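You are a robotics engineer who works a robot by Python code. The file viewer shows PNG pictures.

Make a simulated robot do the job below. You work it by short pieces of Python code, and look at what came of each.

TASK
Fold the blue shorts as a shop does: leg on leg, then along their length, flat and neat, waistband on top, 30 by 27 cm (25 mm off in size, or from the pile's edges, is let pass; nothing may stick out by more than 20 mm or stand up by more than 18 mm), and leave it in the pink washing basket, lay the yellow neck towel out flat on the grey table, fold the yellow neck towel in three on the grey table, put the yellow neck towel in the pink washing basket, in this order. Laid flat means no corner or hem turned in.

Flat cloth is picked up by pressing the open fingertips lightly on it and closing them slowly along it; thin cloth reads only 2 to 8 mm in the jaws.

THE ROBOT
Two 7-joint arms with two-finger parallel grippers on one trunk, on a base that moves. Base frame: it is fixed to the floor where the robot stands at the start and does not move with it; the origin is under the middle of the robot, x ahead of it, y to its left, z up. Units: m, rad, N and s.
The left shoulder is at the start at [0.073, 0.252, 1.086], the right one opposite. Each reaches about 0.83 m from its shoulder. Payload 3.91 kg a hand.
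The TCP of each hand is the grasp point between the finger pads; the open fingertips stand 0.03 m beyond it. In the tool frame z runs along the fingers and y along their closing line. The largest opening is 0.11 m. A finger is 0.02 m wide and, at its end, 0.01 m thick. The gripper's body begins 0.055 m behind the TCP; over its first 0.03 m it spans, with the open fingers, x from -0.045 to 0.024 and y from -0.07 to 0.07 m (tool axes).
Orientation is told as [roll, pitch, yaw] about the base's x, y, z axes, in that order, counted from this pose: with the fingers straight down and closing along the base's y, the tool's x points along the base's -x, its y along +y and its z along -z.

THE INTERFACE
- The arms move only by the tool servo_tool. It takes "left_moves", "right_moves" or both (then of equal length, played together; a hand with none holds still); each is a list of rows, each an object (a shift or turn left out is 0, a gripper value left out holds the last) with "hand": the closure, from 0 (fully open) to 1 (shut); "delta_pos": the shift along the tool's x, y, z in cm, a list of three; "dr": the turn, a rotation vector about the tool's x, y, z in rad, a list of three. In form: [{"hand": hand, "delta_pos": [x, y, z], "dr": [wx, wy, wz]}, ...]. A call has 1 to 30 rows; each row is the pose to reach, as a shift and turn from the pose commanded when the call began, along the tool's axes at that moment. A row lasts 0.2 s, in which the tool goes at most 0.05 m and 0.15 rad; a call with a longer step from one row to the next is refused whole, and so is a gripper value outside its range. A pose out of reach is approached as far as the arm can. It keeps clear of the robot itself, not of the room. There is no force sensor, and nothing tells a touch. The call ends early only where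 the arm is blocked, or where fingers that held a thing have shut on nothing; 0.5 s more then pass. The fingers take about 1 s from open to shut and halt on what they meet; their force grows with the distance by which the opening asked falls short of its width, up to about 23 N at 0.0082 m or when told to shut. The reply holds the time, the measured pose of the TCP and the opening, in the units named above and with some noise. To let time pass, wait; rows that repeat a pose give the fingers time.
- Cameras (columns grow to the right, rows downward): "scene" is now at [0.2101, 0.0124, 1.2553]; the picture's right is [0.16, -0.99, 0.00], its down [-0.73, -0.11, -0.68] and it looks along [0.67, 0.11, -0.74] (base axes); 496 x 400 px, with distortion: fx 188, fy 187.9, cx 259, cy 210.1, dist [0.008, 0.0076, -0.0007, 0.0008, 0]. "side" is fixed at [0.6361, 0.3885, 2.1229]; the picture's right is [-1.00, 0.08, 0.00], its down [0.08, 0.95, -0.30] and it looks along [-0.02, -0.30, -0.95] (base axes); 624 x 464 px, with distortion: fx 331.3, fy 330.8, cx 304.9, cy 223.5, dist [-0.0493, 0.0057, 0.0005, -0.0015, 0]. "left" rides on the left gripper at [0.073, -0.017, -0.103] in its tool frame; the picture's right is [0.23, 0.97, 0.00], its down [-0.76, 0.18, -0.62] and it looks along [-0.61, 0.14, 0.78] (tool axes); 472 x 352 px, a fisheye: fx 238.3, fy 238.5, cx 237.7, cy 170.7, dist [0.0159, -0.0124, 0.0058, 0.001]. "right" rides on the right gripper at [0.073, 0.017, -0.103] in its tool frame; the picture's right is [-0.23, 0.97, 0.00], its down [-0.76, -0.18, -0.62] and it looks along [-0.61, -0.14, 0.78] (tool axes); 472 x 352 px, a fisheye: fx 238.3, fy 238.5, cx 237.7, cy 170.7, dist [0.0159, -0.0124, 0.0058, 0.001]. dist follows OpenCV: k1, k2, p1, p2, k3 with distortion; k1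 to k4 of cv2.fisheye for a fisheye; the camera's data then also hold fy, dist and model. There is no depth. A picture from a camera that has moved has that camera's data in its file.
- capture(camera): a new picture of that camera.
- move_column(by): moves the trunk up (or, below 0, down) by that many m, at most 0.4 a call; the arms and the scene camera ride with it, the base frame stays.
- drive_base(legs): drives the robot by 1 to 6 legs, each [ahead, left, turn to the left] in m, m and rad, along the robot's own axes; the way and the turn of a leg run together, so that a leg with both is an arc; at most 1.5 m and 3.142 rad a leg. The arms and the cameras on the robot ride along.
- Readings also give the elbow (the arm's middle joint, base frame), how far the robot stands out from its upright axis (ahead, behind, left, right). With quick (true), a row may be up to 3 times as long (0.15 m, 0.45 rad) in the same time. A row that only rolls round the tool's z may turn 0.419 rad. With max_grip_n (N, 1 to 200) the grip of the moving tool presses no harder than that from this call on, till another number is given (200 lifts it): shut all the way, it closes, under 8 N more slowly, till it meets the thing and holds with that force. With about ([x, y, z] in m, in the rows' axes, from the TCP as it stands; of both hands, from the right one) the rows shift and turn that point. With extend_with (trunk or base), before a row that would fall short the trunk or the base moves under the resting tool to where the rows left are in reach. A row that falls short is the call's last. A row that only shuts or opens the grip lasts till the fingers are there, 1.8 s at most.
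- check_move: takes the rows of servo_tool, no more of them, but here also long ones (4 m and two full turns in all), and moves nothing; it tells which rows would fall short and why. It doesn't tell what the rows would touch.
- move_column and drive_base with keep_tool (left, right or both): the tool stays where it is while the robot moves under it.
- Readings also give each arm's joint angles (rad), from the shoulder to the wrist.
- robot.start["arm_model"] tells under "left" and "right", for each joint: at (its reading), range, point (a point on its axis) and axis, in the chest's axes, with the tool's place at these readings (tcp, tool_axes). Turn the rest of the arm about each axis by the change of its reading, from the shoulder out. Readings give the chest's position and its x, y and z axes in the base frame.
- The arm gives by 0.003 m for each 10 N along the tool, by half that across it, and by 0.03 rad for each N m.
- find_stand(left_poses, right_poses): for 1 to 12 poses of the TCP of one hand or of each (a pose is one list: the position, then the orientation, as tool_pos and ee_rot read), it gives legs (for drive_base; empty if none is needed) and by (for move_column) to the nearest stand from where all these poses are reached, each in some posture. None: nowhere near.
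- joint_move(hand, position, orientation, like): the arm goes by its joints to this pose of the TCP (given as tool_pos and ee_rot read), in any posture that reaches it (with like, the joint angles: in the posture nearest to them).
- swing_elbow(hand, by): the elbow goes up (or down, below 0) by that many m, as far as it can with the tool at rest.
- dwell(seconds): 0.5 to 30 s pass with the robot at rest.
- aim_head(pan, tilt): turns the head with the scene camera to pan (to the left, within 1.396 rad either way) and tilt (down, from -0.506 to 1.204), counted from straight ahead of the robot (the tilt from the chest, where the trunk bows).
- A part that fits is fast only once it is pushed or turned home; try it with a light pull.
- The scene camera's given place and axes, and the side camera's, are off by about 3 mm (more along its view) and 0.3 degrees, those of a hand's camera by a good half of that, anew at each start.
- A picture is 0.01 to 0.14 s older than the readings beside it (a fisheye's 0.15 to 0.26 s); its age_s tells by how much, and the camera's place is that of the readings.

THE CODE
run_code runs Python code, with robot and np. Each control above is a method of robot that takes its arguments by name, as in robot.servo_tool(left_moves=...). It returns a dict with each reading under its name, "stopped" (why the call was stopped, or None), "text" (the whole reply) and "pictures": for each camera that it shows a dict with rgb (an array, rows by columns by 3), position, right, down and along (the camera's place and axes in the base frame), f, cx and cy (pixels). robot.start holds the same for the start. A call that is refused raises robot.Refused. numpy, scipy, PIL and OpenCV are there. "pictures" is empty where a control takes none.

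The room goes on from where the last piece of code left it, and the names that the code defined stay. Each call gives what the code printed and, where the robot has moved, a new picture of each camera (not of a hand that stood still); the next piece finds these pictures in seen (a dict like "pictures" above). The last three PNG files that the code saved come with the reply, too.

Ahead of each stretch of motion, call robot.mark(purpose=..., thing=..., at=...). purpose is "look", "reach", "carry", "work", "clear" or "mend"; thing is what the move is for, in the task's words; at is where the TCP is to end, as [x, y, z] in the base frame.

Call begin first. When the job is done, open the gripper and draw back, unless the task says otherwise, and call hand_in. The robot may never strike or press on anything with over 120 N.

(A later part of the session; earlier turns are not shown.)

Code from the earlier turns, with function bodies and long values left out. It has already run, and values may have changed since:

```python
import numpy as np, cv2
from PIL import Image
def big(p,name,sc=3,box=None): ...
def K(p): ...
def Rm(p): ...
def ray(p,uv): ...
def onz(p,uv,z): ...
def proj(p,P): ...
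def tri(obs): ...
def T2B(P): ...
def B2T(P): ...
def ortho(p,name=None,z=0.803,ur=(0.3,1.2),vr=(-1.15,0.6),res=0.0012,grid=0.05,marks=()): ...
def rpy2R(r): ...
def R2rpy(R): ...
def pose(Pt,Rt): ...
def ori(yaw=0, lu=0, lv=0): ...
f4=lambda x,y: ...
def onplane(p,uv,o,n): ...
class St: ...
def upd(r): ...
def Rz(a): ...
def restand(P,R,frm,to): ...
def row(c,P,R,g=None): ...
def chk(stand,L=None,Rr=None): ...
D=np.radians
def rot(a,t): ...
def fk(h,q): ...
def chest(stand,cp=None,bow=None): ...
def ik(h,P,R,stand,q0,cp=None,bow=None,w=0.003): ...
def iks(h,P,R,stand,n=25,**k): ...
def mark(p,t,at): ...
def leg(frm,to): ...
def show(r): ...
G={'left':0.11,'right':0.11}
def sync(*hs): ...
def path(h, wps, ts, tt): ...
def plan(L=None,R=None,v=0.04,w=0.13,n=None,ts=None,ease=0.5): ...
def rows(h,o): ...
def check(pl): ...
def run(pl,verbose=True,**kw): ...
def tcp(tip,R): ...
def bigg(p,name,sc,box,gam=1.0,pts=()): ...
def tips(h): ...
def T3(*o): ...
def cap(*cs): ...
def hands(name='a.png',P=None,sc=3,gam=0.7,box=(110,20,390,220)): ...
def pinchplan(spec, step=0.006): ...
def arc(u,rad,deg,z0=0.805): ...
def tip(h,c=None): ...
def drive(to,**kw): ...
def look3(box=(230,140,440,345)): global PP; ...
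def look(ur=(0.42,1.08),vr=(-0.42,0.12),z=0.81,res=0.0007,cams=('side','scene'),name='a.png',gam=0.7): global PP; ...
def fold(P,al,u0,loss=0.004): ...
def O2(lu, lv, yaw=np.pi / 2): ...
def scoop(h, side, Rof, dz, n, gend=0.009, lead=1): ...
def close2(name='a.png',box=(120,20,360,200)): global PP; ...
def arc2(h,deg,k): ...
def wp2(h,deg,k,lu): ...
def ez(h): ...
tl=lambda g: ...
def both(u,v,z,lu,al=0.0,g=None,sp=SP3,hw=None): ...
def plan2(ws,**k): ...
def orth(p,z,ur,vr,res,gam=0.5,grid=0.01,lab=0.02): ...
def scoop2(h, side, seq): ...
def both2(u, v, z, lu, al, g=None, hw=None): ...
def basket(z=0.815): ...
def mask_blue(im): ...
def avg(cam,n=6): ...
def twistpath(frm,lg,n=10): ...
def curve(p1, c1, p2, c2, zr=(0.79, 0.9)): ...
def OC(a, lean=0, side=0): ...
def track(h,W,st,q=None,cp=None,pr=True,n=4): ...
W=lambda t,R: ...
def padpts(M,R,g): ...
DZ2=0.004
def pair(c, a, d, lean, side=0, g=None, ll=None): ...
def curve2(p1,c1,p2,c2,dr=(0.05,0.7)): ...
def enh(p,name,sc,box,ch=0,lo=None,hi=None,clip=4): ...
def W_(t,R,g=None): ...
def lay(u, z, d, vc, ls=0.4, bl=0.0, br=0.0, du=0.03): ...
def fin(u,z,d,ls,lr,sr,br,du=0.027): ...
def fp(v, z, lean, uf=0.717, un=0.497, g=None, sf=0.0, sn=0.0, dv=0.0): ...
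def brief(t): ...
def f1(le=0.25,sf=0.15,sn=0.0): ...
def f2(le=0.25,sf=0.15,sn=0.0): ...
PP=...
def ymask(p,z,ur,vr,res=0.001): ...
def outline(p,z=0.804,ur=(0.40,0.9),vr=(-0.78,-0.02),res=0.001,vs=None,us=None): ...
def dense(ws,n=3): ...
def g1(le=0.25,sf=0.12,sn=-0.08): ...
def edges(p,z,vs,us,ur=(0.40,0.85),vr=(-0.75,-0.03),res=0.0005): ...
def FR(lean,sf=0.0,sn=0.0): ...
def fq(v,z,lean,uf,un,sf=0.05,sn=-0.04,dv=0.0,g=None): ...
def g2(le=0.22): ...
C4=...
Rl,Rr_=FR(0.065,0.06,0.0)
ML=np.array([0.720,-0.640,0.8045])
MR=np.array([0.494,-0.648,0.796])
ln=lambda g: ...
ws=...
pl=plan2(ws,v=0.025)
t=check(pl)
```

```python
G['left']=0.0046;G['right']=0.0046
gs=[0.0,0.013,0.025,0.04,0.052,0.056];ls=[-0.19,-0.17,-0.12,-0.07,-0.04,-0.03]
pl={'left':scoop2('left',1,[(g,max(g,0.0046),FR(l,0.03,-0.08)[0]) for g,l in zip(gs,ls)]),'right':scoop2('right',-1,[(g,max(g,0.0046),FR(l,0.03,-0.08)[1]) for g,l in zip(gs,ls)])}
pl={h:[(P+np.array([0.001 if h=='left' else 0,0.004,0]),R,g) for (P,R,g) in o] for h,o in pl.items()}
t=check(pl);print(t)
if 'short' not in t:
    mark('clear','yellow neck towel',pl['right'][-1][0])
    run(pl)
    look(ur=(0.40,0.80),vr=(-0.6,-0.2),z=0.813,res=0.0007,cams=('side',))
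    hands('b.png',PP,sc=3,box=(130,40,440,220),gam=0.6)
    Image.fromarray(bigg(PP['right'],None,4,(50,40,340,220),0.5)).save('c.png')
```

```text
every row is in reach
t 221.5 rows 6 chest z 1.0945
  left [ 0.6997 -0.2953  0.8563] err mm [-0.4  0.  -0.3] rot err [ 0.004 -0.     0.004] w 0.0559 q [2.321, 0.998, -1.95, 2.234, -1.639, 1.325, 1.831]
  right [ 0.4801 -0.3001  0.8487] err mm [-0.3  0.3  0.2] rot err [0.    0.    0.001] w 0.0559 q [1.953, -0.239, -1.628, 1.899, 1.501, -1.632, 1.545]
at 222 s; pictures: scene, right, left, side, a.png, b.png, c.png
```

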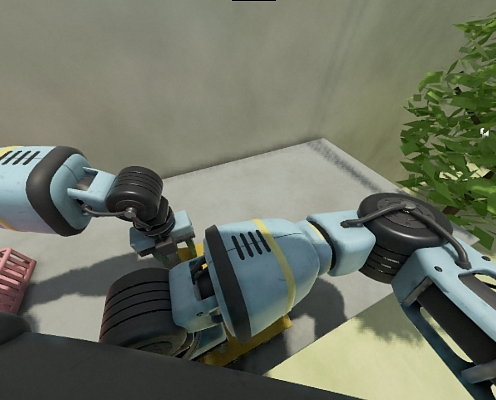

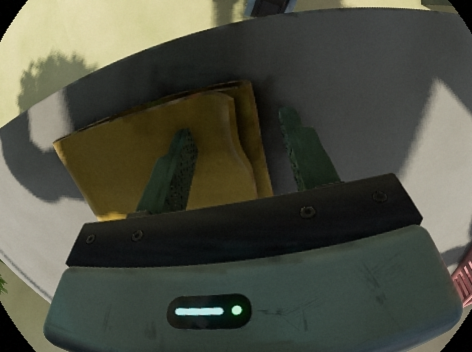

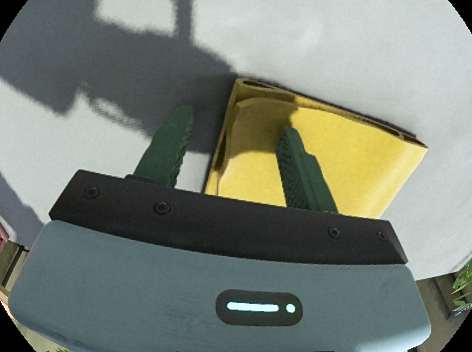

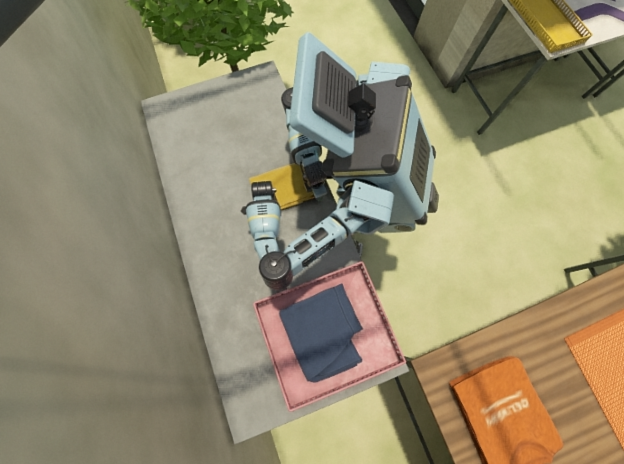

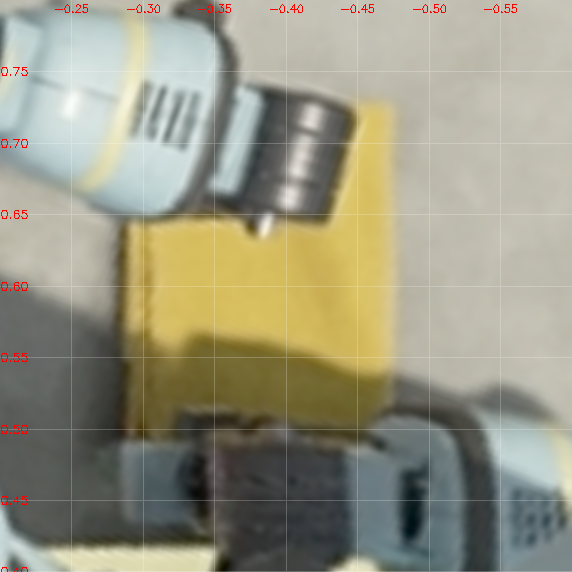

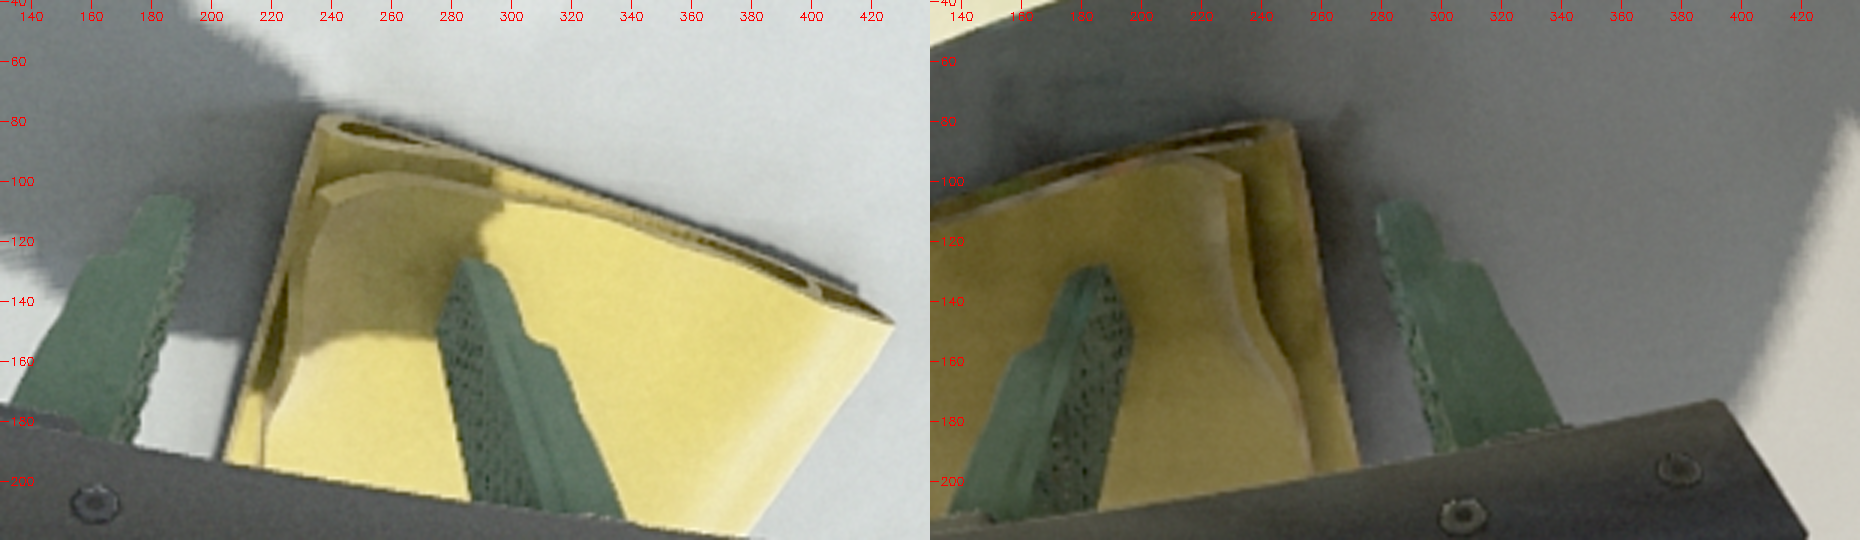

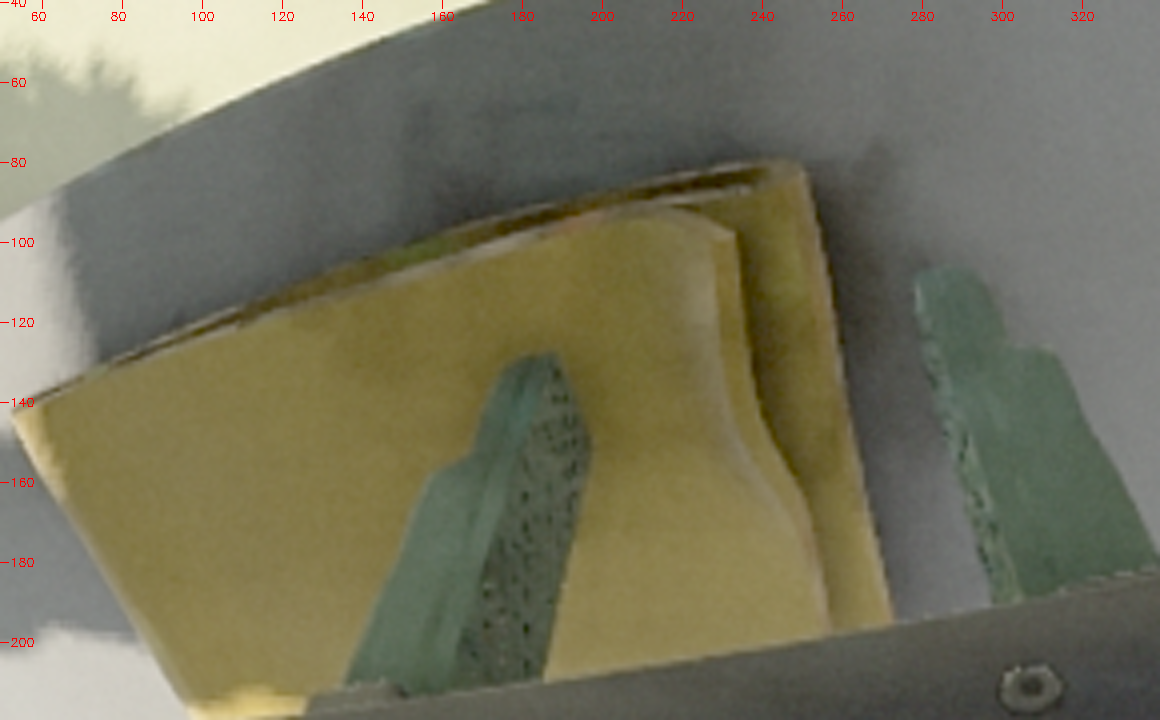

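```python
C5={c:avg(c,4) for c in('left','right')}
ws=[fq(-0.305,0.865,-0.05,0.699,0.480,0.03,-0.08,dv=0.001,g=0.056)]
pl=plan2(ws,v=0.03);t=check(pl);print(t,len(pl['left']))
if 'short' not in t:
    run(pl)
    C6={c:avg(c,4) for c in('left','right','side','scene')}
    Image.fromarray(np.vstack([np.hstack([bigg(P['left'],None,5,(190,30,350,170),0.8),bigg(P['right'],None,5,(140,30,300,170),0.5)]) for P in(C5,C6)])).save('a.png')
```

```text
every row is in reach 2
t 222.4 rows 2 chest z 1.0947
  left [ 0.6985 -0.3024  0.8988] err mm [ 0.4  0.1 -0.1] rot err [ 0.003 -0.001 -0.003] w 0.0559 q [2.407, 0.997, -1.901, 2.239, -1.534, 1.374, 1.815]
  right [ 0.4825 -0.3075  0.8909] err mm [0.1 0.  0. ] rot err [ 0.005  0.    -0.   ] w 0.0559 q [2.016, -0.234, -1.534, 1.911, 1.585, -1.703, 1.55]
at 222 s; pictures: scene, right, left, side, a.png
```

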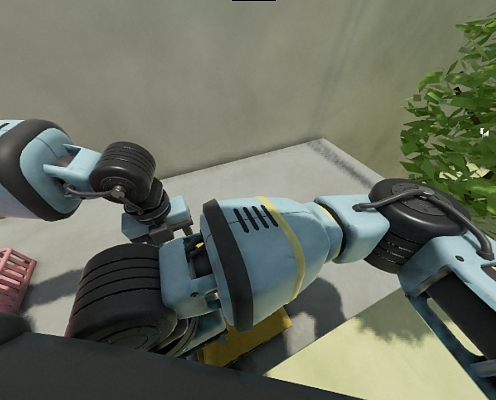

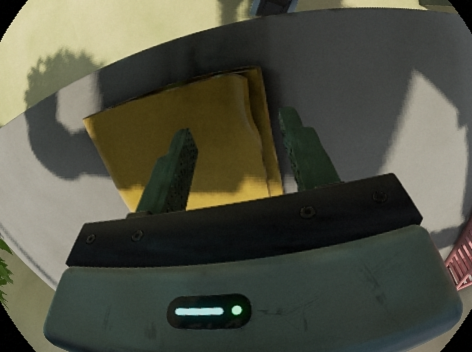

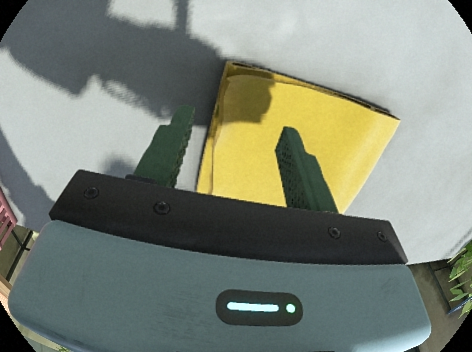

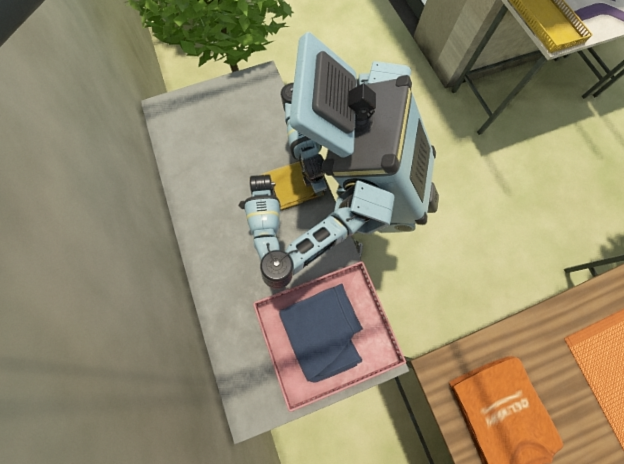

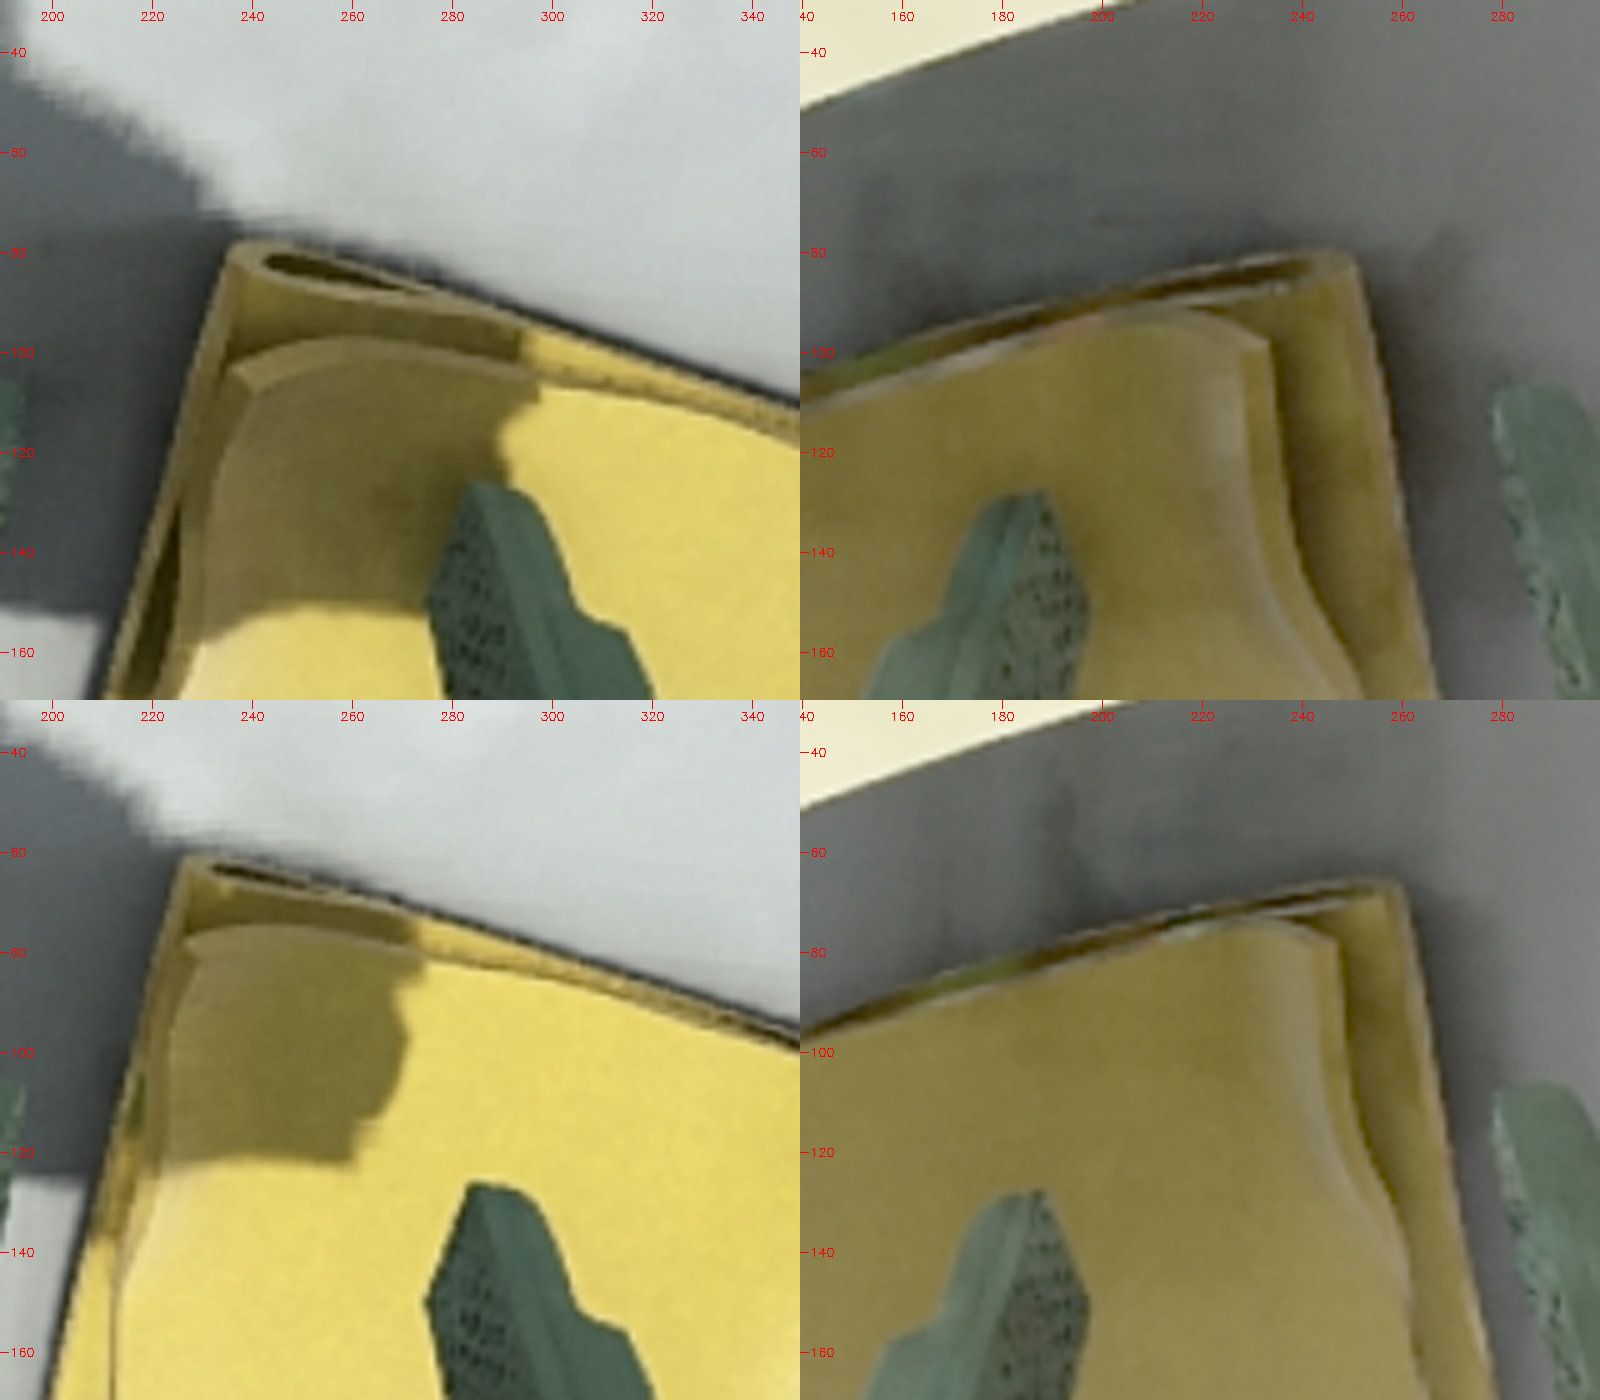

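```python
print('L corner top',T3((C5['left'],(239,107.5)),(C6['left'],(229.5,82))),'bottom',T3((C5['left'],(235,103)),(C6['left'],(226.5,78.5))))
print('L fold1 apex',T3((C5['left'],(235.3,80)),(C6['left'],(225.5,62))))
print('R corner top',T3((C5['right'],(227.5,99.5)),(C6['right'],(242,79.5))),'bottom',T3((C5['right'],(233,98)),(C6['right'],(246.5,78))))
print('R fold1 apex',T3((C5['right'],(251,83)),(C6['right'],(260,67.5))))
print('L-R corner', T3((C6['left'],(229.5,82)),(C5['left'],(239,107.5)),(C6['side'],proj(C6['side'],T2B([0.725,-0.3,0.83]))[0])))
print('hem');curve(C6['left'],[(224,95),(222.5,110),(220,125),(215,140),(212.5,160),(212,175)],C5['left'],[(239,107.5),(234,118),(231,132),(229.5,150),(226,162),(219,176),(217.5,192)],zr=(0.80,0.86))
for h,z in(('left',0.812),('right',0.805)):
    print(h);edges(C6[h],z,[-0.3,-0.34,-0.38,-0.42,-0.46],[0.72,0.70,0.68,0.5,0.48,0.46])
bigg(C6['left'],'a.png',4,(170,30,420,220),0.8)
```

```text
L corner top (array([ 0.7189, -0.2939,  0.8285]), [0.0015, 0.0015]) bottom (array([ 0.7212, -0.291 ,  0.8285]), [0.0016, 0.0016])
L fold1 apex (array([ 0.7297, -0.2891,  0.8091]), [0.0011, 0.0011])
R corner top (array([ 0.4585, -0.3045,  0.8093]), [0.0001, 0.0001]) bottom (array([ 0.4576, -0.3006,  0.8118]), [0.0001, 0.0001])
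R fold1 apex (array([ 0.455 , -0.2886,  0.7916]), [0.0001, 0.0001])
L-R corner (array([ 0.7252, -0.2922,  0.8482]), [0.0014, 0.0023, 0.0009])
hem
   (224, 95) [ 0.6988 -0.2954  0.8   ] 0.78
   (222.5, 110) [ 0.6843 -0.2969  0.8   ] 1.97
   (220, 125) [ 0.6688 -0.2976  0.8   ] 0.26
   (215, 140) [ 0.652  -0.2958  0.8005] 0.05
   (212.5, 160) [ 0.6278 -0.2974  0.8   ] 1.67
   (212, 175) [ 0.6082 -0.3     0.8   ] 12.69
left
  v -0.300: u 0.5915-0.7290
  v -0.340: u 0.5880-0.7310
  v -0.380: u 0.5885-0.7290
  v -0.420: u 0.6350-0.7280
  v -0.460: u 0.5995-0.7235
  u 0.720: v -0.2905..-0.4730
  u 0.700: v -0.2895..-0.4720
  u 0.680: v -0.2885..-0.4710
right
  v -0.300: u 0.4535-0.5875
  v -0.340: u 0.4490-0.5895
  v -0.380: u 0.4495-0.5915
  v -0.420: u 0.4510-0.5300
  v -0.460: u 0.4520-0.5735
  u 0.500: v -0.2890..-0.4730
  u 0.480: v -0.2880..-0.4735
  u 0.460: v -0.2885..-0.4740
at 222 s; pictures: a.png
```

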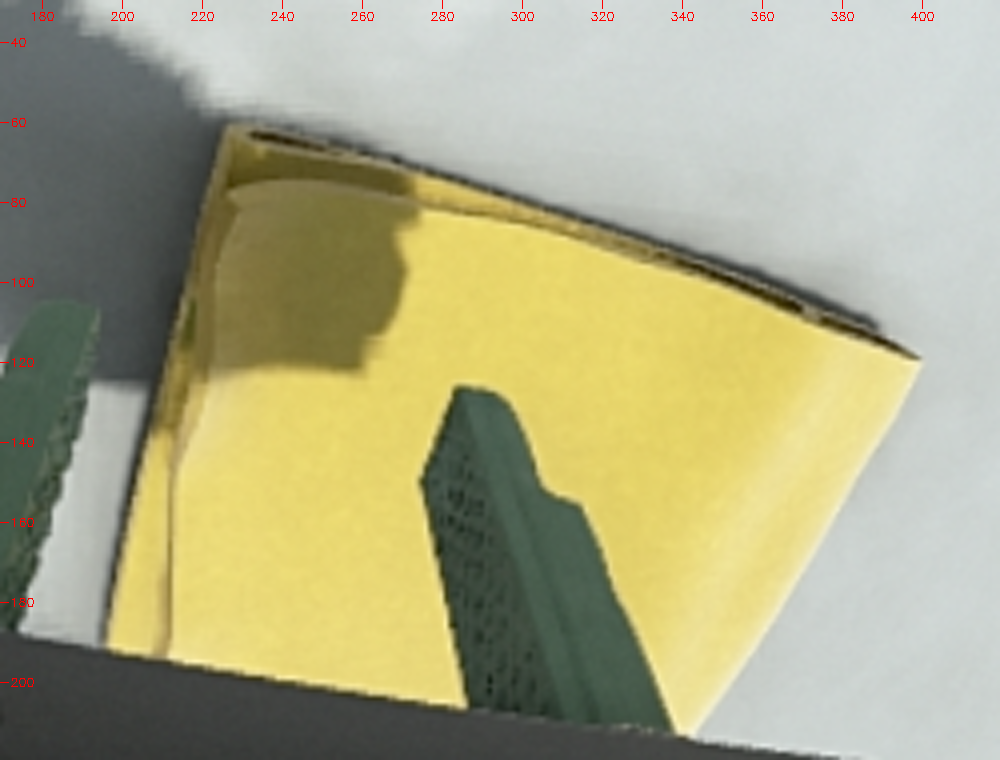

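```python
def sb(c,a,d,lean,g=None,side=0.0):
    # both hands on one edge; a: table angle from the right hand to the left; the cloth's body lies toward a-90deg; lean>0 points the fingers toward the body
    t=np.array([np.cos(a),np.sin(a),0]);c=np.array(c,float)
    Rl=OC(a+D(270),lean,side);Rr_=OC(a+D(90),-lean,side)
    return W_(c+d/2*t+[0,0,DZ2],Rl,g),W_(c-d/2*t-[0,0,DZ2],Rr_,g)
ST3=np.array([0.21,-0.14,D(-30)]);ST4=np.array([0.19,0.175,0])
def g3(st): 
    a=st[2]+D(90);c=Rz(st[2])@np.array([0.50,0.05,1.06])+[st[0],st[1],0]
    return [sb([0.59,-0.30,0.86],0,0.19,0.1),sb([0.59,-0.303,0.805],0,0.19,0.18),sb([0.59,-0.325,0.81],0,0.19,0.4),sb([0.595,-0.35,0.89],D(10),0.186,0.3),sb([0.62,-0.37,0.98],D(35),0.186,0.1),sb(c,a,0.186,0.0)]
for st in([0.21,-0.17,D(-30)],[0.21,-0.14,D(-30)],[0.2,-0.2,D(-20)],[0.2,-0.11,D(-35)]):
    st=np.array(st);ws=dense(g3(st),4);print(st.round(2),brief(chk(st,[w[0][:2] for w in ws],[w[1][:2] for w in ws])))
ws=g3(ST3);q={}
for h,i in(('left',0),('right',1)): q[h],_=track(h,[w[i][:2] for w in ws],ST3)
w4=[sb([0.69,0.225,1.06],D(90),0.186,0),sb([0.79,0.235,0.98],D(90),0.186,0.1),sb([0.72,0.235,0.90],D(90),0.186,0.3),sb([0.635,0.235,0.83],D(90),0.186,0.5),sb([0.60,0.235,0.83],D(90),0.186,0.2)]
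for h,i in(('left',0),('right',1)): track(h,[w[i][:2] for w in w4],ST4,q=q[h])
ws=dense(w4,4);print(brief(chk(ST4,[w[0][:2] for w in ws],[w[1][:2] for w in ws])))
```

```text
[ 0.21 -0.17 -0.52] ok
[ 0.21 -0.14 -0.52] ok
[ 0.2  -0.2  -0.35] ok
[ 0.2  -0.11 -0.61] ok
l [ 0.68 -0.3   0.89] [ 2.3   0.55 -1.82  1.87 -1.48  1.29  1.82] e 0.0 m 0.65 elb [0.73 0.02 1.14] wr [ 0.69 -0.28  1.08]
l [ 0.68 -0.3   0.84] [ 2.2   0.58 -1.87  1.89 -1.63  1.14  1.85] e 0.0 m 0.62 elb [0.73 0.03 1.1 ] wr [ 0.69 -0.26  1.03]
l [ 0.68 -0.31  0.84] [ 2.14  0.65 -1.83  1.96 -1.76  0.95  1.88] e 0.0 m 0.56 elb [0.73 0.06 1.09] wr [ 0.69 -0.24  1.02]
l [ 0.69 -0.33  0.92] [ 2.31  0.57 -1.76  1.92 -1.58  1.17  2.05] e 0.0 m 0.6 elb [0.73 0.03 1.14] wr [ 0.68 -0.27  1.1 ]
l [ 0.69 -0.31  1.01] [ 2.49  0.48 -1.72  1.74 -1.3   1.48  2.37] e 0.0 m 0.47 elb [0.71 0.01 1.2 ] wr [ 0.68 -0.3   1.2 ]
l [ 0.71 -0.27  1.09] [ 2.64  0.54 -1.71  1.63 -1.11  1.69  2.65] e 0.0 m 0.32 elb [0.7  0.04 1.24] wr [ 0.71 -0.27  1.28]
r [ 0.5  -0.3   0.89] [ 2.04  0.15 -1.56  2.11  1.51 -1.71  1.44] e 0.0 m 0.3 elb [ 0.42 -0.58  1.07] wr [ 0.49 -0.28  1.07]
r [ 0.5  -0.3   0.83] [ 1.98  0.11 -1.7   2.07  1.38 -1.69  1.46] e 0.0 m 0.32 elb [ 0.43 -0.56  1.04] wr [ 0.49 -0.26  1.02]
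r [ 0.5  -0.31  0.83] [ 2.04  0.02 -1.77  2.03  1.39 -1.82  1.5 ] e 0.0 m 0.18 elb [ 0.45 -0.54  1.06] wr [ 0.49 -0.24  1.01]
r [ 0.5  -0.36  0.91] [ 2.16  0.23 -1.59  2.15  1.51 -1.82  1.21] e 0.0 m 0.19 elb [ 0.41 -0.6   1.1 ] wr [ 0.49 -0.3   1.1 ]
r [ 0.54 -0.42  1.01] [ 2.23  0.45 -1.36  1.99  1.69 -1.81  0.42] e 0.0 m 0.2 elb [ 0.36 -0.65  1.13] wr [ 0.53 -0.41  1.19]
r [ 0.62 -0.43  1.09] [ 2.32  0.26 -1.28  1.48  1.76 -1.93 -0.28] e 0.0 m 0.08 elb [ 0.39 -0.6   1.16] wr [ 0.62 -0.43  1.28]
l [0.69 0.32 1.09] [ 2.64  0.54 -1.71  1.63 -1.11  1.69  2.65] e 0.0 m 0.32 elb [0.52 0.57 1.24] wr [0.69 0.32 1.28]
l [0.79 0.33 1.01] [ 2.48  0.47 -1.8   1.4  -1.32  1.51  2.47] e 0.0 m 0.49 elb [0.55 0.55 1.19] wr [0.77 0.33 1.2 ]
l [0.71 0.33 0.93] [ 2.44  0.65 -1.89  1.96 -1.66  1.28  2.89] e 0.0 m 0.11 elb [0.53 0.61 1.17] wr [0.66 0.33 1.11]
l [0.62 0.33 0.86] [ 1.53  0.72 -1.2   2.39 -2.4   1.81  2.98] e 0.0 m 0.02 elb [0.49 0.62 0.95] wr [0.53 0.33 1.03]
l [0.59 0.33 0.86] [ 1.54  0.68 -1.09  2.32 -2.05  1.9   2.98] e 0.0 m 0.02 elb [0.5  0.61 0.95] wr [0.56 0.33 1.05]
r [0.69 0.13 1.09] [ 2.32  0.26 -1.28  1.48  1.76 -1.93 -0.28] e 0.0 m 0.08 elb [ 0.58 -0.13  1.16] wr [0.69 0.13 1.28]
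r [0.79 0.14 1.01] [ 2.22  0.17 -1.41  1.2   1.52 -1.73 -0.54] e 0.0 m 0.28 elb [ 0.59 -0.1   1.13] wr [0.77 0.14 1.19]
r [0.71 0.14 0.92] [ 2.1   0.34 -1.5   1.78  1.28 -1.6  -0.14] e 0.0 m 0.41 elb [ 0.59 -0.16  1.09] wr [0.65 0.14 1.11]
r [0.62 0.14 0.85] [ 1.98  0.34 -1.68  2.17  0.9  -1.65  0.26] e 0.0 m 0.34 elb [ 0.58 -0.16  1.04] wr [0.53 0.14 1.02]
r [0.59 0.14 0.86] [ 1.95  0.36 -1.57  2.11  1.22 -1.64  0.17] e 0.0 m 0.37 elb [ 0.58 -0.17  1.04] wr [0.56 0.14 1.04]
ok
at 222 s; pictures: scene, side
```

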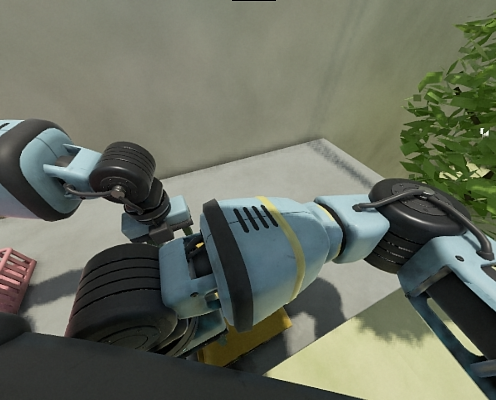

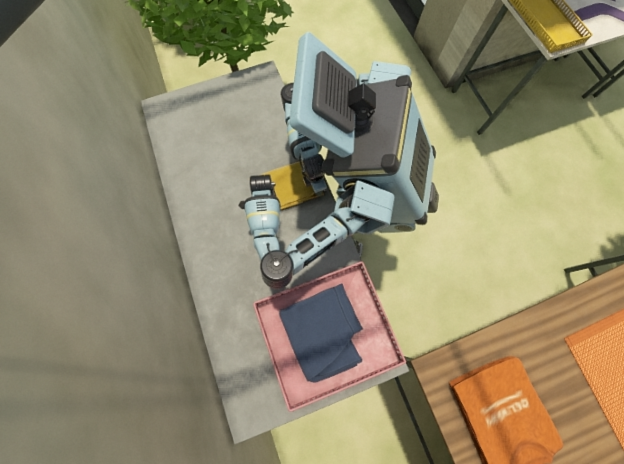

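```python
def g3(st,st4):
    P,_=restand([0.70,0.225,1.06],np.eye(3),st4,st);a=D(90)+st[2]-st4[2]
    return [sb([0.59,-0.30,0.86],0,0.19,0.1),sb([0.59,-0.303,0.805],0,0.19,0.18),sb([0.59,-0.325,0.81],0,0.19,0.4),sb([0.595,-0.35,0.89],a*0.15,0.186,0.3),sb([0.62,-0.37,0.98],a*0.55,0.186,0.2),sb(P,a,0.186,0.15)]
w4=[sb([0.70,0.225,1.06],D(90),0.186,0.15),sb([0.785,0.235,0.98],D(90),0.186,0.15),sb([0.72,0.235,0.90],D(90),0.186,0.3),sb([0.635,0.235,0.83],D(90),0.186,0.45),sb([0.605,0.235,0.83],D(90),0.186,0.1)]
for st4 in([0.17,0.10,D(15)],[0.18,0.06,D(22)]):
    st4=np.array(st4);ws=g3(ST3,st4)
    for h,i in(('left',0),('right',1)):
        qq,_=track(h,[w[i][:2] for w in ws],ST3,pr=False);track(h,[w[i][:2] for w in w4],st4,q=qq)
    d=dense(ws,4);print(brief(chk(ST3,[w[0][:2] for w in d],[w[1][:2] for w in d])))
    d=dense(w4,4);print(brief(chk(st4,[w[0][:2] for w in d],[w[1][:2] for w in d])))
```

```text
l [0.7  0.32 1.09] [ 2.58  0.33 -1.69  1.38 -1.25  1.59  2.35] e 0.0 m 0.39 elb [0.43 0.51 1.23] wr [0.67 0.32 1.28]
l [0.78 0.33 1.01] [ 2.4   0.16 -1.75  1.   -1.33  1.49  2.14] e 0.0 m 0.52 elb [0.48 0.47 1.18] wr [0.75 0.33 1.2 ]
l [0.71 0.33 0.93] [ 2.37  0.42 -1.84  1.63 -1.59  1.22  2.53] e 0.0 m 0.47 elb [0.44 0.55 1.16] wr [0.66 0.33 1.11]
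l [0.62 0.33 0.86] [ 2.29  0.59 -1.95  2.1  -2.05  1.14  2.97] e 0.0 m 0.03 elb [0.41 0.59 1.13] wr [0.54 0.33 1.03]
l [0.6  0.33 0.86] [ 2.29  0.54 -1.9   1.94 -1.59  1.26  2.7 ] e 0.0 m 0.3 elb [0.42 0.58 1.13] wr [0.58 0.33 1.05]
r [0.7  0.13 1.09] [ 2.33  0.43 -1.3   1.64  1.65 -1.9  -0.09] e 0.0 m 0.11 elb [ 0.63 -0.15  1.16] wr [0.67 0.13 1.27]
r [0.78 0.14 1.01] [ 2.21  0.38 -1.41  1.38  1.48 -1.74 -0.32] e 0.0 m 0.26 elb [ 0.64 -0.14  1.12] wr [0.75 0.14 1.19]
r [0.71 0.14 0.92] [ 2.09  0.47 -1.5   1.82  1.28 -1.65  0.02] e 0.0 m 0.36 elb [ 0.64 -0.17  1.08] wr [0.65 0.14 1.11]
r [0.62 0.14 0.85] [ 1.98  0.43 -1.65  2.14  0.99 -1.7   0.39] e 0.0 m 0.3 elb [ 0.64 -0.15  1.04] wr [0.54 0.14 1.02]
r [0.6  0.14 0.86] [ 1.93  0.46 -1.52  2.04  1.32 -1.65  0.25] e 0.0 m 0.36 elb [ 0.63 -0.16  1.03] wr [0.58 0.14 1.04]
ok
ok
l [0.7  0.32 1.09] [ 2.56  0.24 -1.68  1.27 -1.24  1.59  2.22] e 0.0 m 0.41 elb [0.41 0.48 1.23] wr [0.67 0.32 1.28]
l [0.78 0.33 1.01] [ 2.38  0.02 -1.74  0.82 -1.32  1.5   1.97] e 0.0 m 0.43 elb [0.46 0.42 1.17] wr [0.75 0.33 1.2 ]
l [0.71 0.33 0.93] [ 2.35  0.34 -1.83  1.53 -1.55  1.2   2.39] e 0.0 m 0.61 elb [0.41 0.52 1.16] wr [0.66 0.33 1.11]
l [0.62 0.33 0.86] [ 2.28  0.55 -1.94  2.02 -2.01  1.07  2.82] e 0.0 m 0.19 elb [0.37 0.57 1.13] wr [0.54 0.33 1.03]
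l [0.6  0.33 0.86] [ 2.29  0.48 -1.89  1.86 -1.57  1.25  2.55] e 0.0 m 0.45 elb [0.39 0.55 1.13] wr [0.58 0.33 1.05]
r [0.7  0.13 1.09] [ 2.33  0.49 -1.29  1.7   1.67 -1.93  0.04] e 0.0 m 0.08 elb [ 0.67 -0.16  1.16] wr [0.67 0.13 1.27]
r [0.78 0.14 1.01] [ 2.2   0.47 -1.39  1.48  1.49 -1.77 -0.2 ] e 0.0 m 0.23 elb [ 0.67 -0.15  1.12] wr [0.75 0.14 1.19]
r [0.71 0.14 0.92] [ 2.09  0.53 -1.49  1.88  1.28 -1.69  0.13] e 0.0 m 0.32 elb [ 0.67 -0.17  1.08] wr [0.65 0.14 1.11]
r [0.62 0.14 0.85] [ 1.97  0.44 -1.64  2.16  1.01 -1.76  0.51] e 0.0 m 0.25 elb [ 0.67 -0.14  1.04] wr [0.54 0.14 1.02]
r [0.6  0.14 0.86] [ 1.92  0.49 -1.5   2.07  1.32 -1.67  0.38] e 0.0 m 0.34 elb [ 0.67 -0.15  1.03] wr [0.58 0.14 1.04]
ok
ok
at 222 s; pictures: scene, side
```

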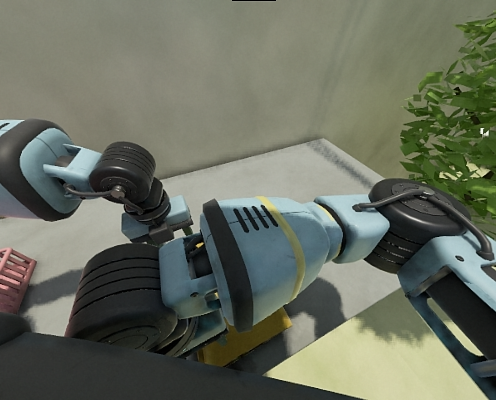

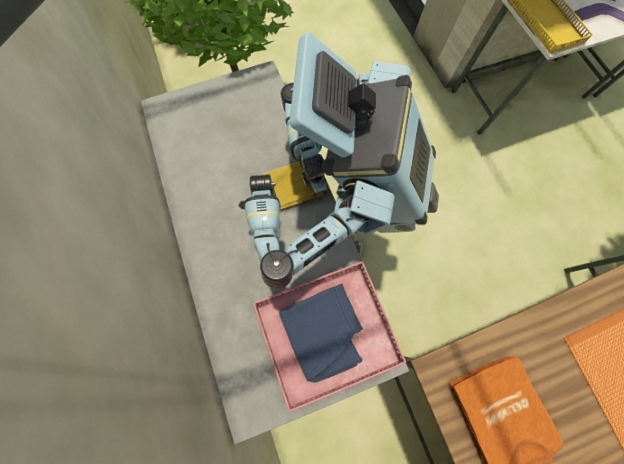

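```python
ST3=np.array([0.205,-0.17,D(-30)]);ST4=np.array([0.16,0.08,D(20)])
mark('reach','yellow neck towel',sb([0.59,-0.303,0.805],0,0.19,0.18)[1][0])
r=drive(ST3)
C7={c:avg(c,4) for c in('left','right','side','scene')}
ortho(C7['side'],'a.png',z=0.812,ur=(0.40,0.80),vr=(-0.6,-0.2),res=0.0006)
hands('b.png',C7,sc=2,box=(0,0,472,260),gam=0.6)
for h,z in(('left',0.812),('right',0.805)):
    print(h);edges(C7[h],z,[-0.3,-0.34,-0.38,-0.42,-0.46],[0.72,0.70,0.68,0.66,0.52,0.5,0.48,0.46])
```

```text
t 224.0 stopped None base [ 0.2012 -0.1691 -0.521 ] chest [0.2963, -0.1202, 1.0946]
  left [ 0.6824 -0.1706  0.899 ] rpy [ 0.047  0.032 -3.065] w 0.0559 q [2.407, 0.998, -1.901, 2.241, -1.534, 1.374, 1.815]
  right [ 0.4675 -0.1926  0.8912] rpy [-0.047  0.081  0.077] w 0.0559 q [2.016, -0.234, -1.534, 1.911, 1.585, -1.705, 1.55]
[]
left
  v -0.340: u 0.5900-0.7285
  v -0.380: u 0.5840-0.7275
  v -0.420: u 0.5840-0.7275
  v -0.460: u 0.5810-0.6120
  u 0.720: v -0.3245..-0.4590
  u 0.700: v -0.3160..-0.4575
  u 0.680: v -0.3165..-0.4535
  u 0.660: v -0.3170..-0.4505
right
  v -0.300: u 0.4485-0.5215
  v -0.340: u 0.4475-0.5735
  v -0.380: u 0.4480-0.5980
  v -0.420: u 0.4500-0.6035
  v -0.460: u 0.4535-0.6095
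  u 0.520: v -0.2985..-0.4755
  u 0.500: v -0.2900..-0.4745
  u 0.480: v -0.2870..-0.4735
  u 0.460: v -0.2860..-0.4745
at 224 s; pictures: scene, right, left, side, a.png, b.png
```

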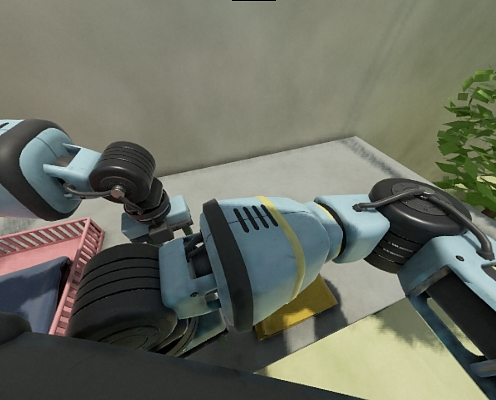

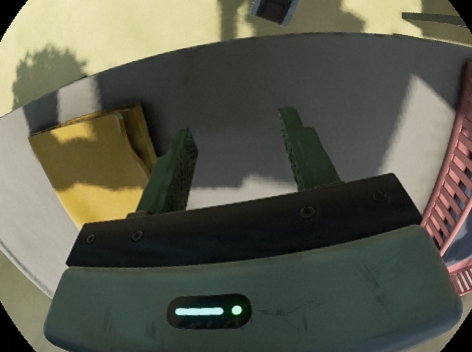

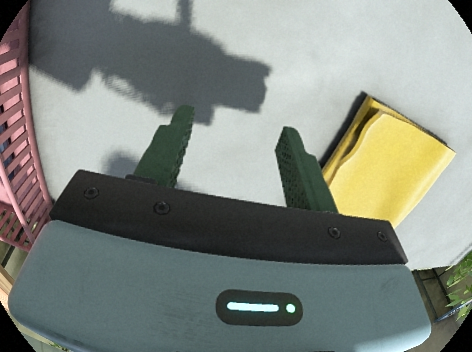

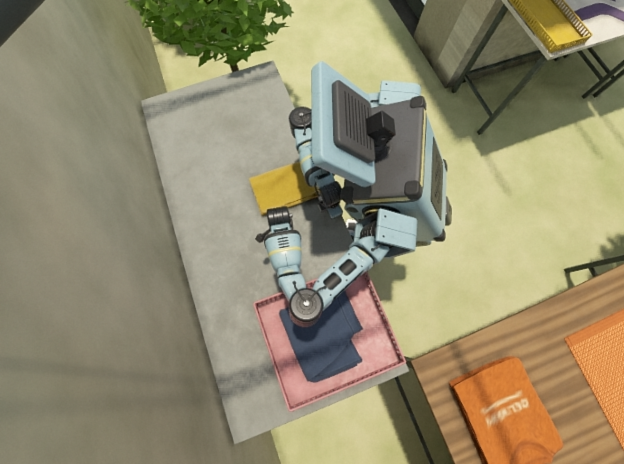

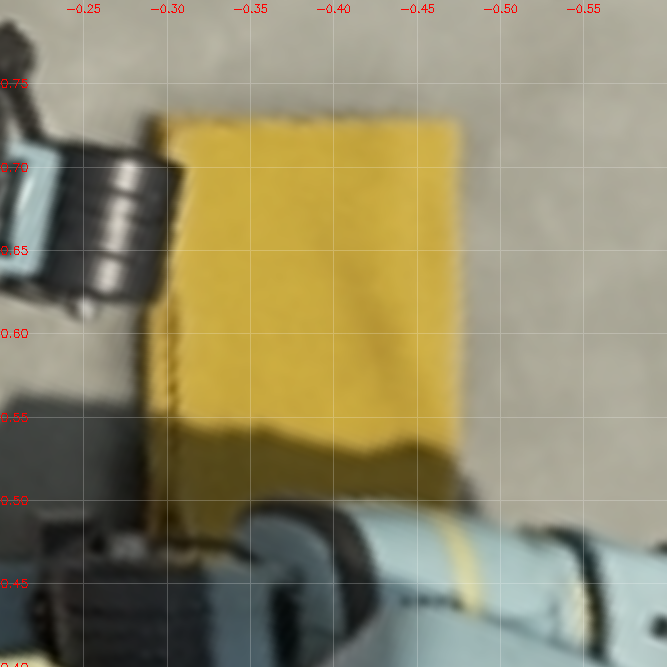

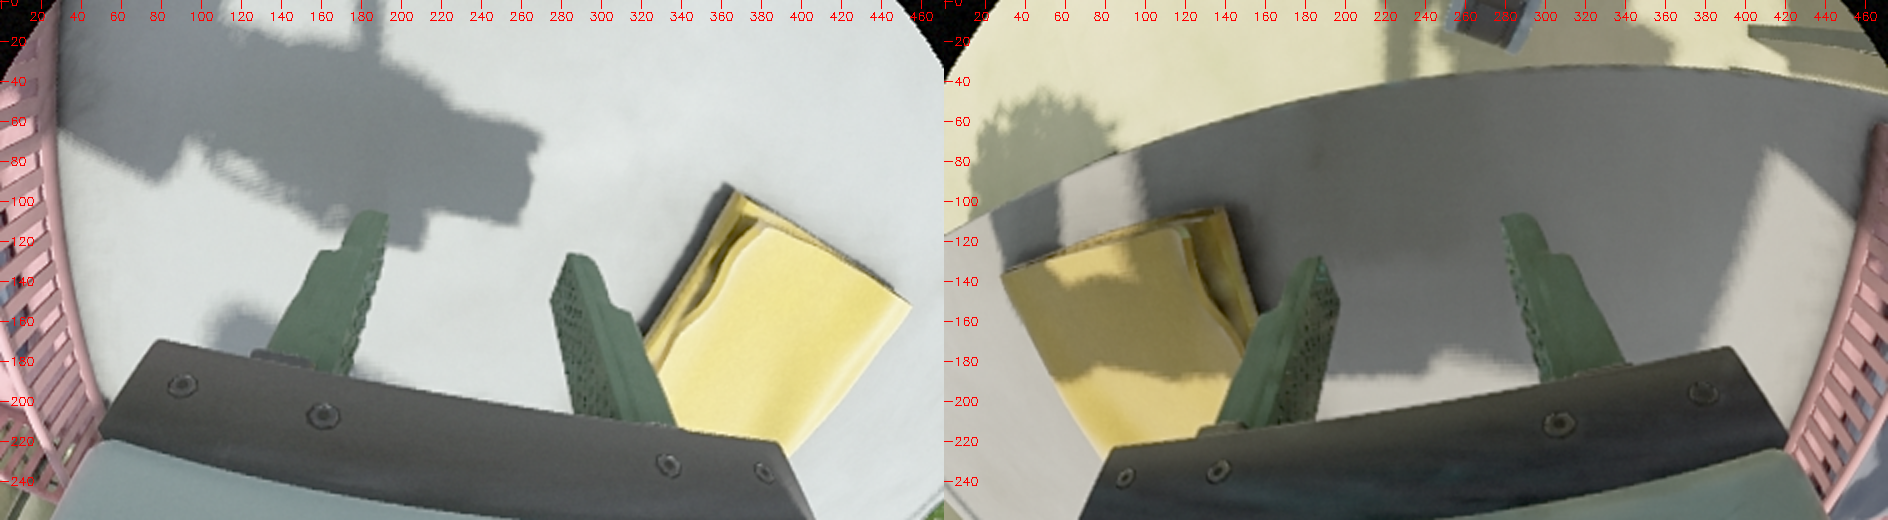

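```python
Image.fromarray(np.hstack([bigg(C7['left'],None,6,(315,80,465,220),0.9),bigg(C7['right'],None,6,(20,80,170,220),0.55)])).save('a.png')
print('L corner',T3((C7['left'],(381,112)),(C6['left'],(229.5,82))),T3((C7['left'],(381,112)),(C5['left'],(239,107.5))))
print('R corner',T3((C7['right'],(117.5,113)),(C6['right'],(242,79.5))),T3((C7['right'],(117.5,113)),(C5['right'],(227.5,99.5))))
print('hem L');curve(C6['left'],[(224,95),(222.5,110),(220,125),(215,140),(212.5,160),(212,175)],C7['left'],[(381,112),(370,123),(362,138),(352,150),(341,159),(332,171),(326,180)],zr=(0.80,0.86))
print('L fold2 corner',T3((C7['left'],(455,151.5)),(C6['left'],(399.5,119))))
print('R fold2 corner',T3((C7['right'],(28,136)),(C6['right'],(83,118))))
```

```text
L corner (array([ 0.7231, -0.2944,  0.8346]), [0.0018, 0.0018]) (array([ 0.7241, -0.2906,  0.8392]), [0.0016, 0.0016])
R corner (array([ 0.4529, -0.3035,  0.8214]), [0.0031, 0.0031]) (array([ 0.4516, -0.3021,  0.8239]), [0.0025, 0.0025])
hem L
   (224, 95) [ 0.7089 -0.2932  0.8295] 0.14
   (222.5, 110) [ 0.696  -0.2946  0.8285] 0.06
   (220, 125) [ 0.681  -0.2955  0.825 ] 0.05
   (215, 140) [ 0.6626 -0.2944  0.819 ] 0.07
   (212.5, 160) [ 0.6371 -0.2963  0.8135] 0.12
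   (212, 175) [ 0.6204 -0.2985  0.8155] 6.52
L fold2 corner (array([ 0.7281, -0.4685,  0.8206]), [0.0005, 0.0005])
R fold2 corner (array([ 0.451 , -0.4726,  0.8054]), [0.0006, 0.0006])
at 224 s; pictures: a.png
```

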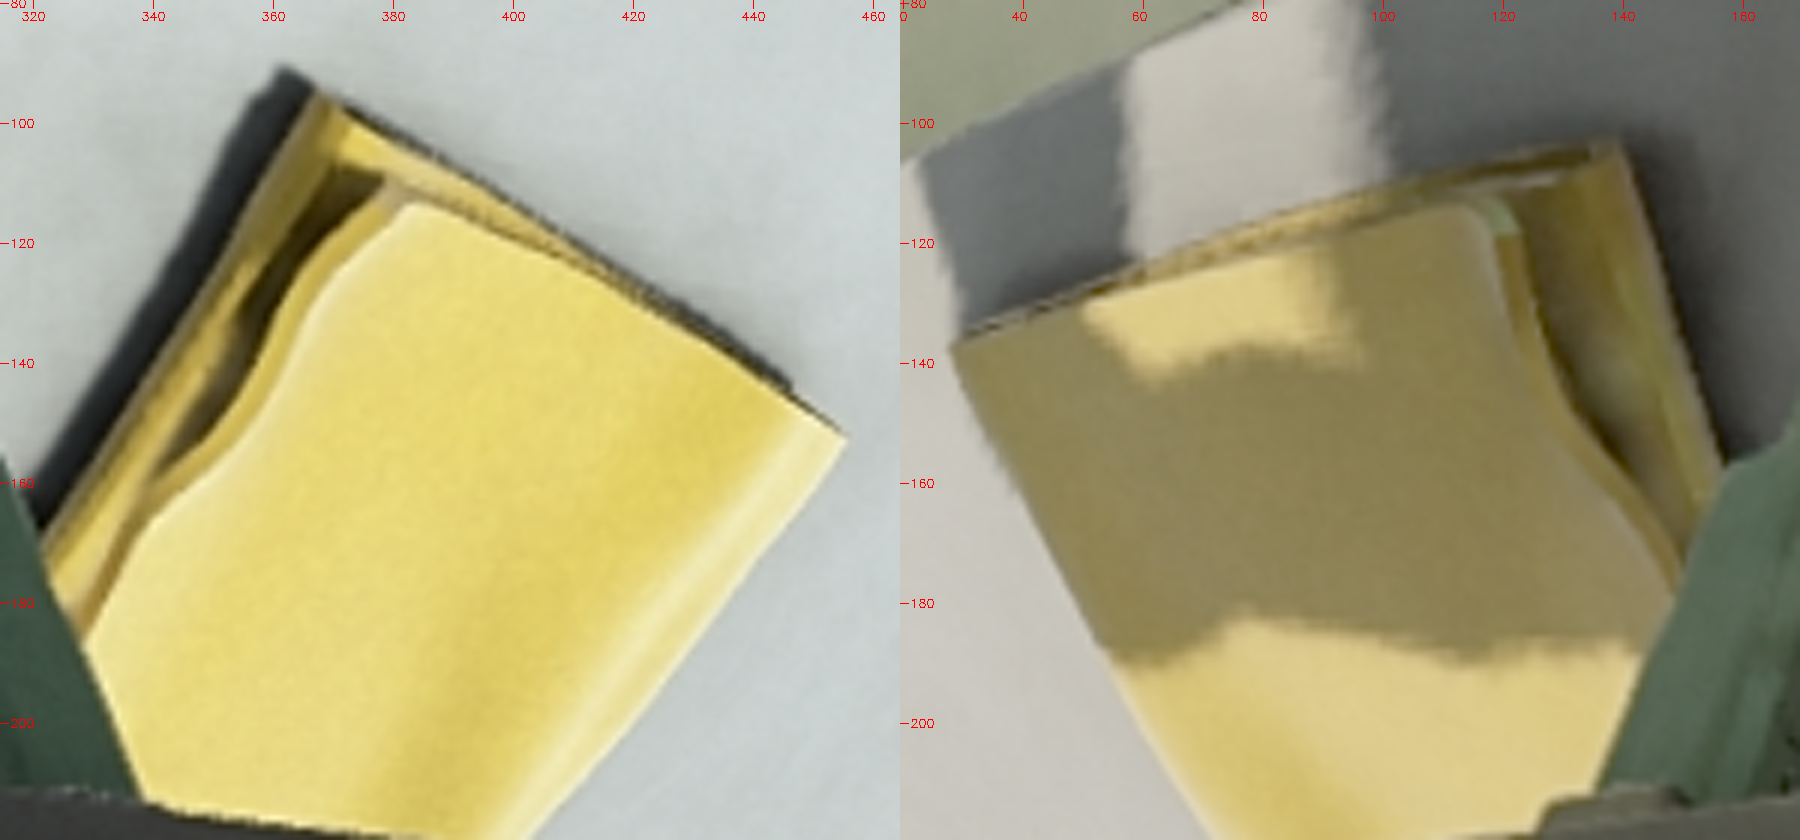

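```python
def inner(v,z,uf,un,g=0.056,lean=0.0):
    # places the middle of the inner (-v) fingertips at v
    Rl,Rr_=FR(lean,0.0,0.0);o=g/2+0.005
    return W_(np.array([uf,v,z+0.0035])-o*Rl[:,1],Rl,g),W_(np.array([un,v-0.002,z-0.0035])+o*Rr_[:,1],Rr_,g)
w1=[inner(-0.28,0.862,0.70,0.47),inner(-0.328,0.842,0.706,0.471),inner(-0.326,0.821,0.706,0.471),inner(-0.305,0.815,0.706,0.471),inner(-0.298,0.8075,0.706,0.471)]
pl=plan2(w1,v=0.02,ts=[1.0,1.7,2.3,3.0,3.5]);
for h in pl: pl[h]=pl[h]+[pl[h][-1]]*2
t=check(pl);print(t,len(pl['left']))
if 'short' not in t:
    mark('work','yellow neck towel',w1[-1][1][0])
    run(pl)
    C8=cap('left','right');hands('b.png',C8,sc=4,box=(130,50,340,200),gam=0.6)
```

```text
every row is in reach 18
t 227.7 rows 18 chest z 1.0948
  left [ 0.7057 -0.2664  0.8437] err mm [-0.3 -1.4  2.7] rot err [-0.01  0.   -0.  ] w 0.0561 q [2.248, 0.67, -1.902, 1.901, -1.546, 1.295, 1.73]
  right [ 0.4709 -0.2675  0.8357] err mm [-0.1 -0.5  1.7] rot err [-0.005 -0.002 -0.004] w 0.0561 q [1.916, 0.035, -1.63, 2.098, 1.37, -1.616, 1.548]
at 228 s; pictures: scene, right, left, side, b.png
```

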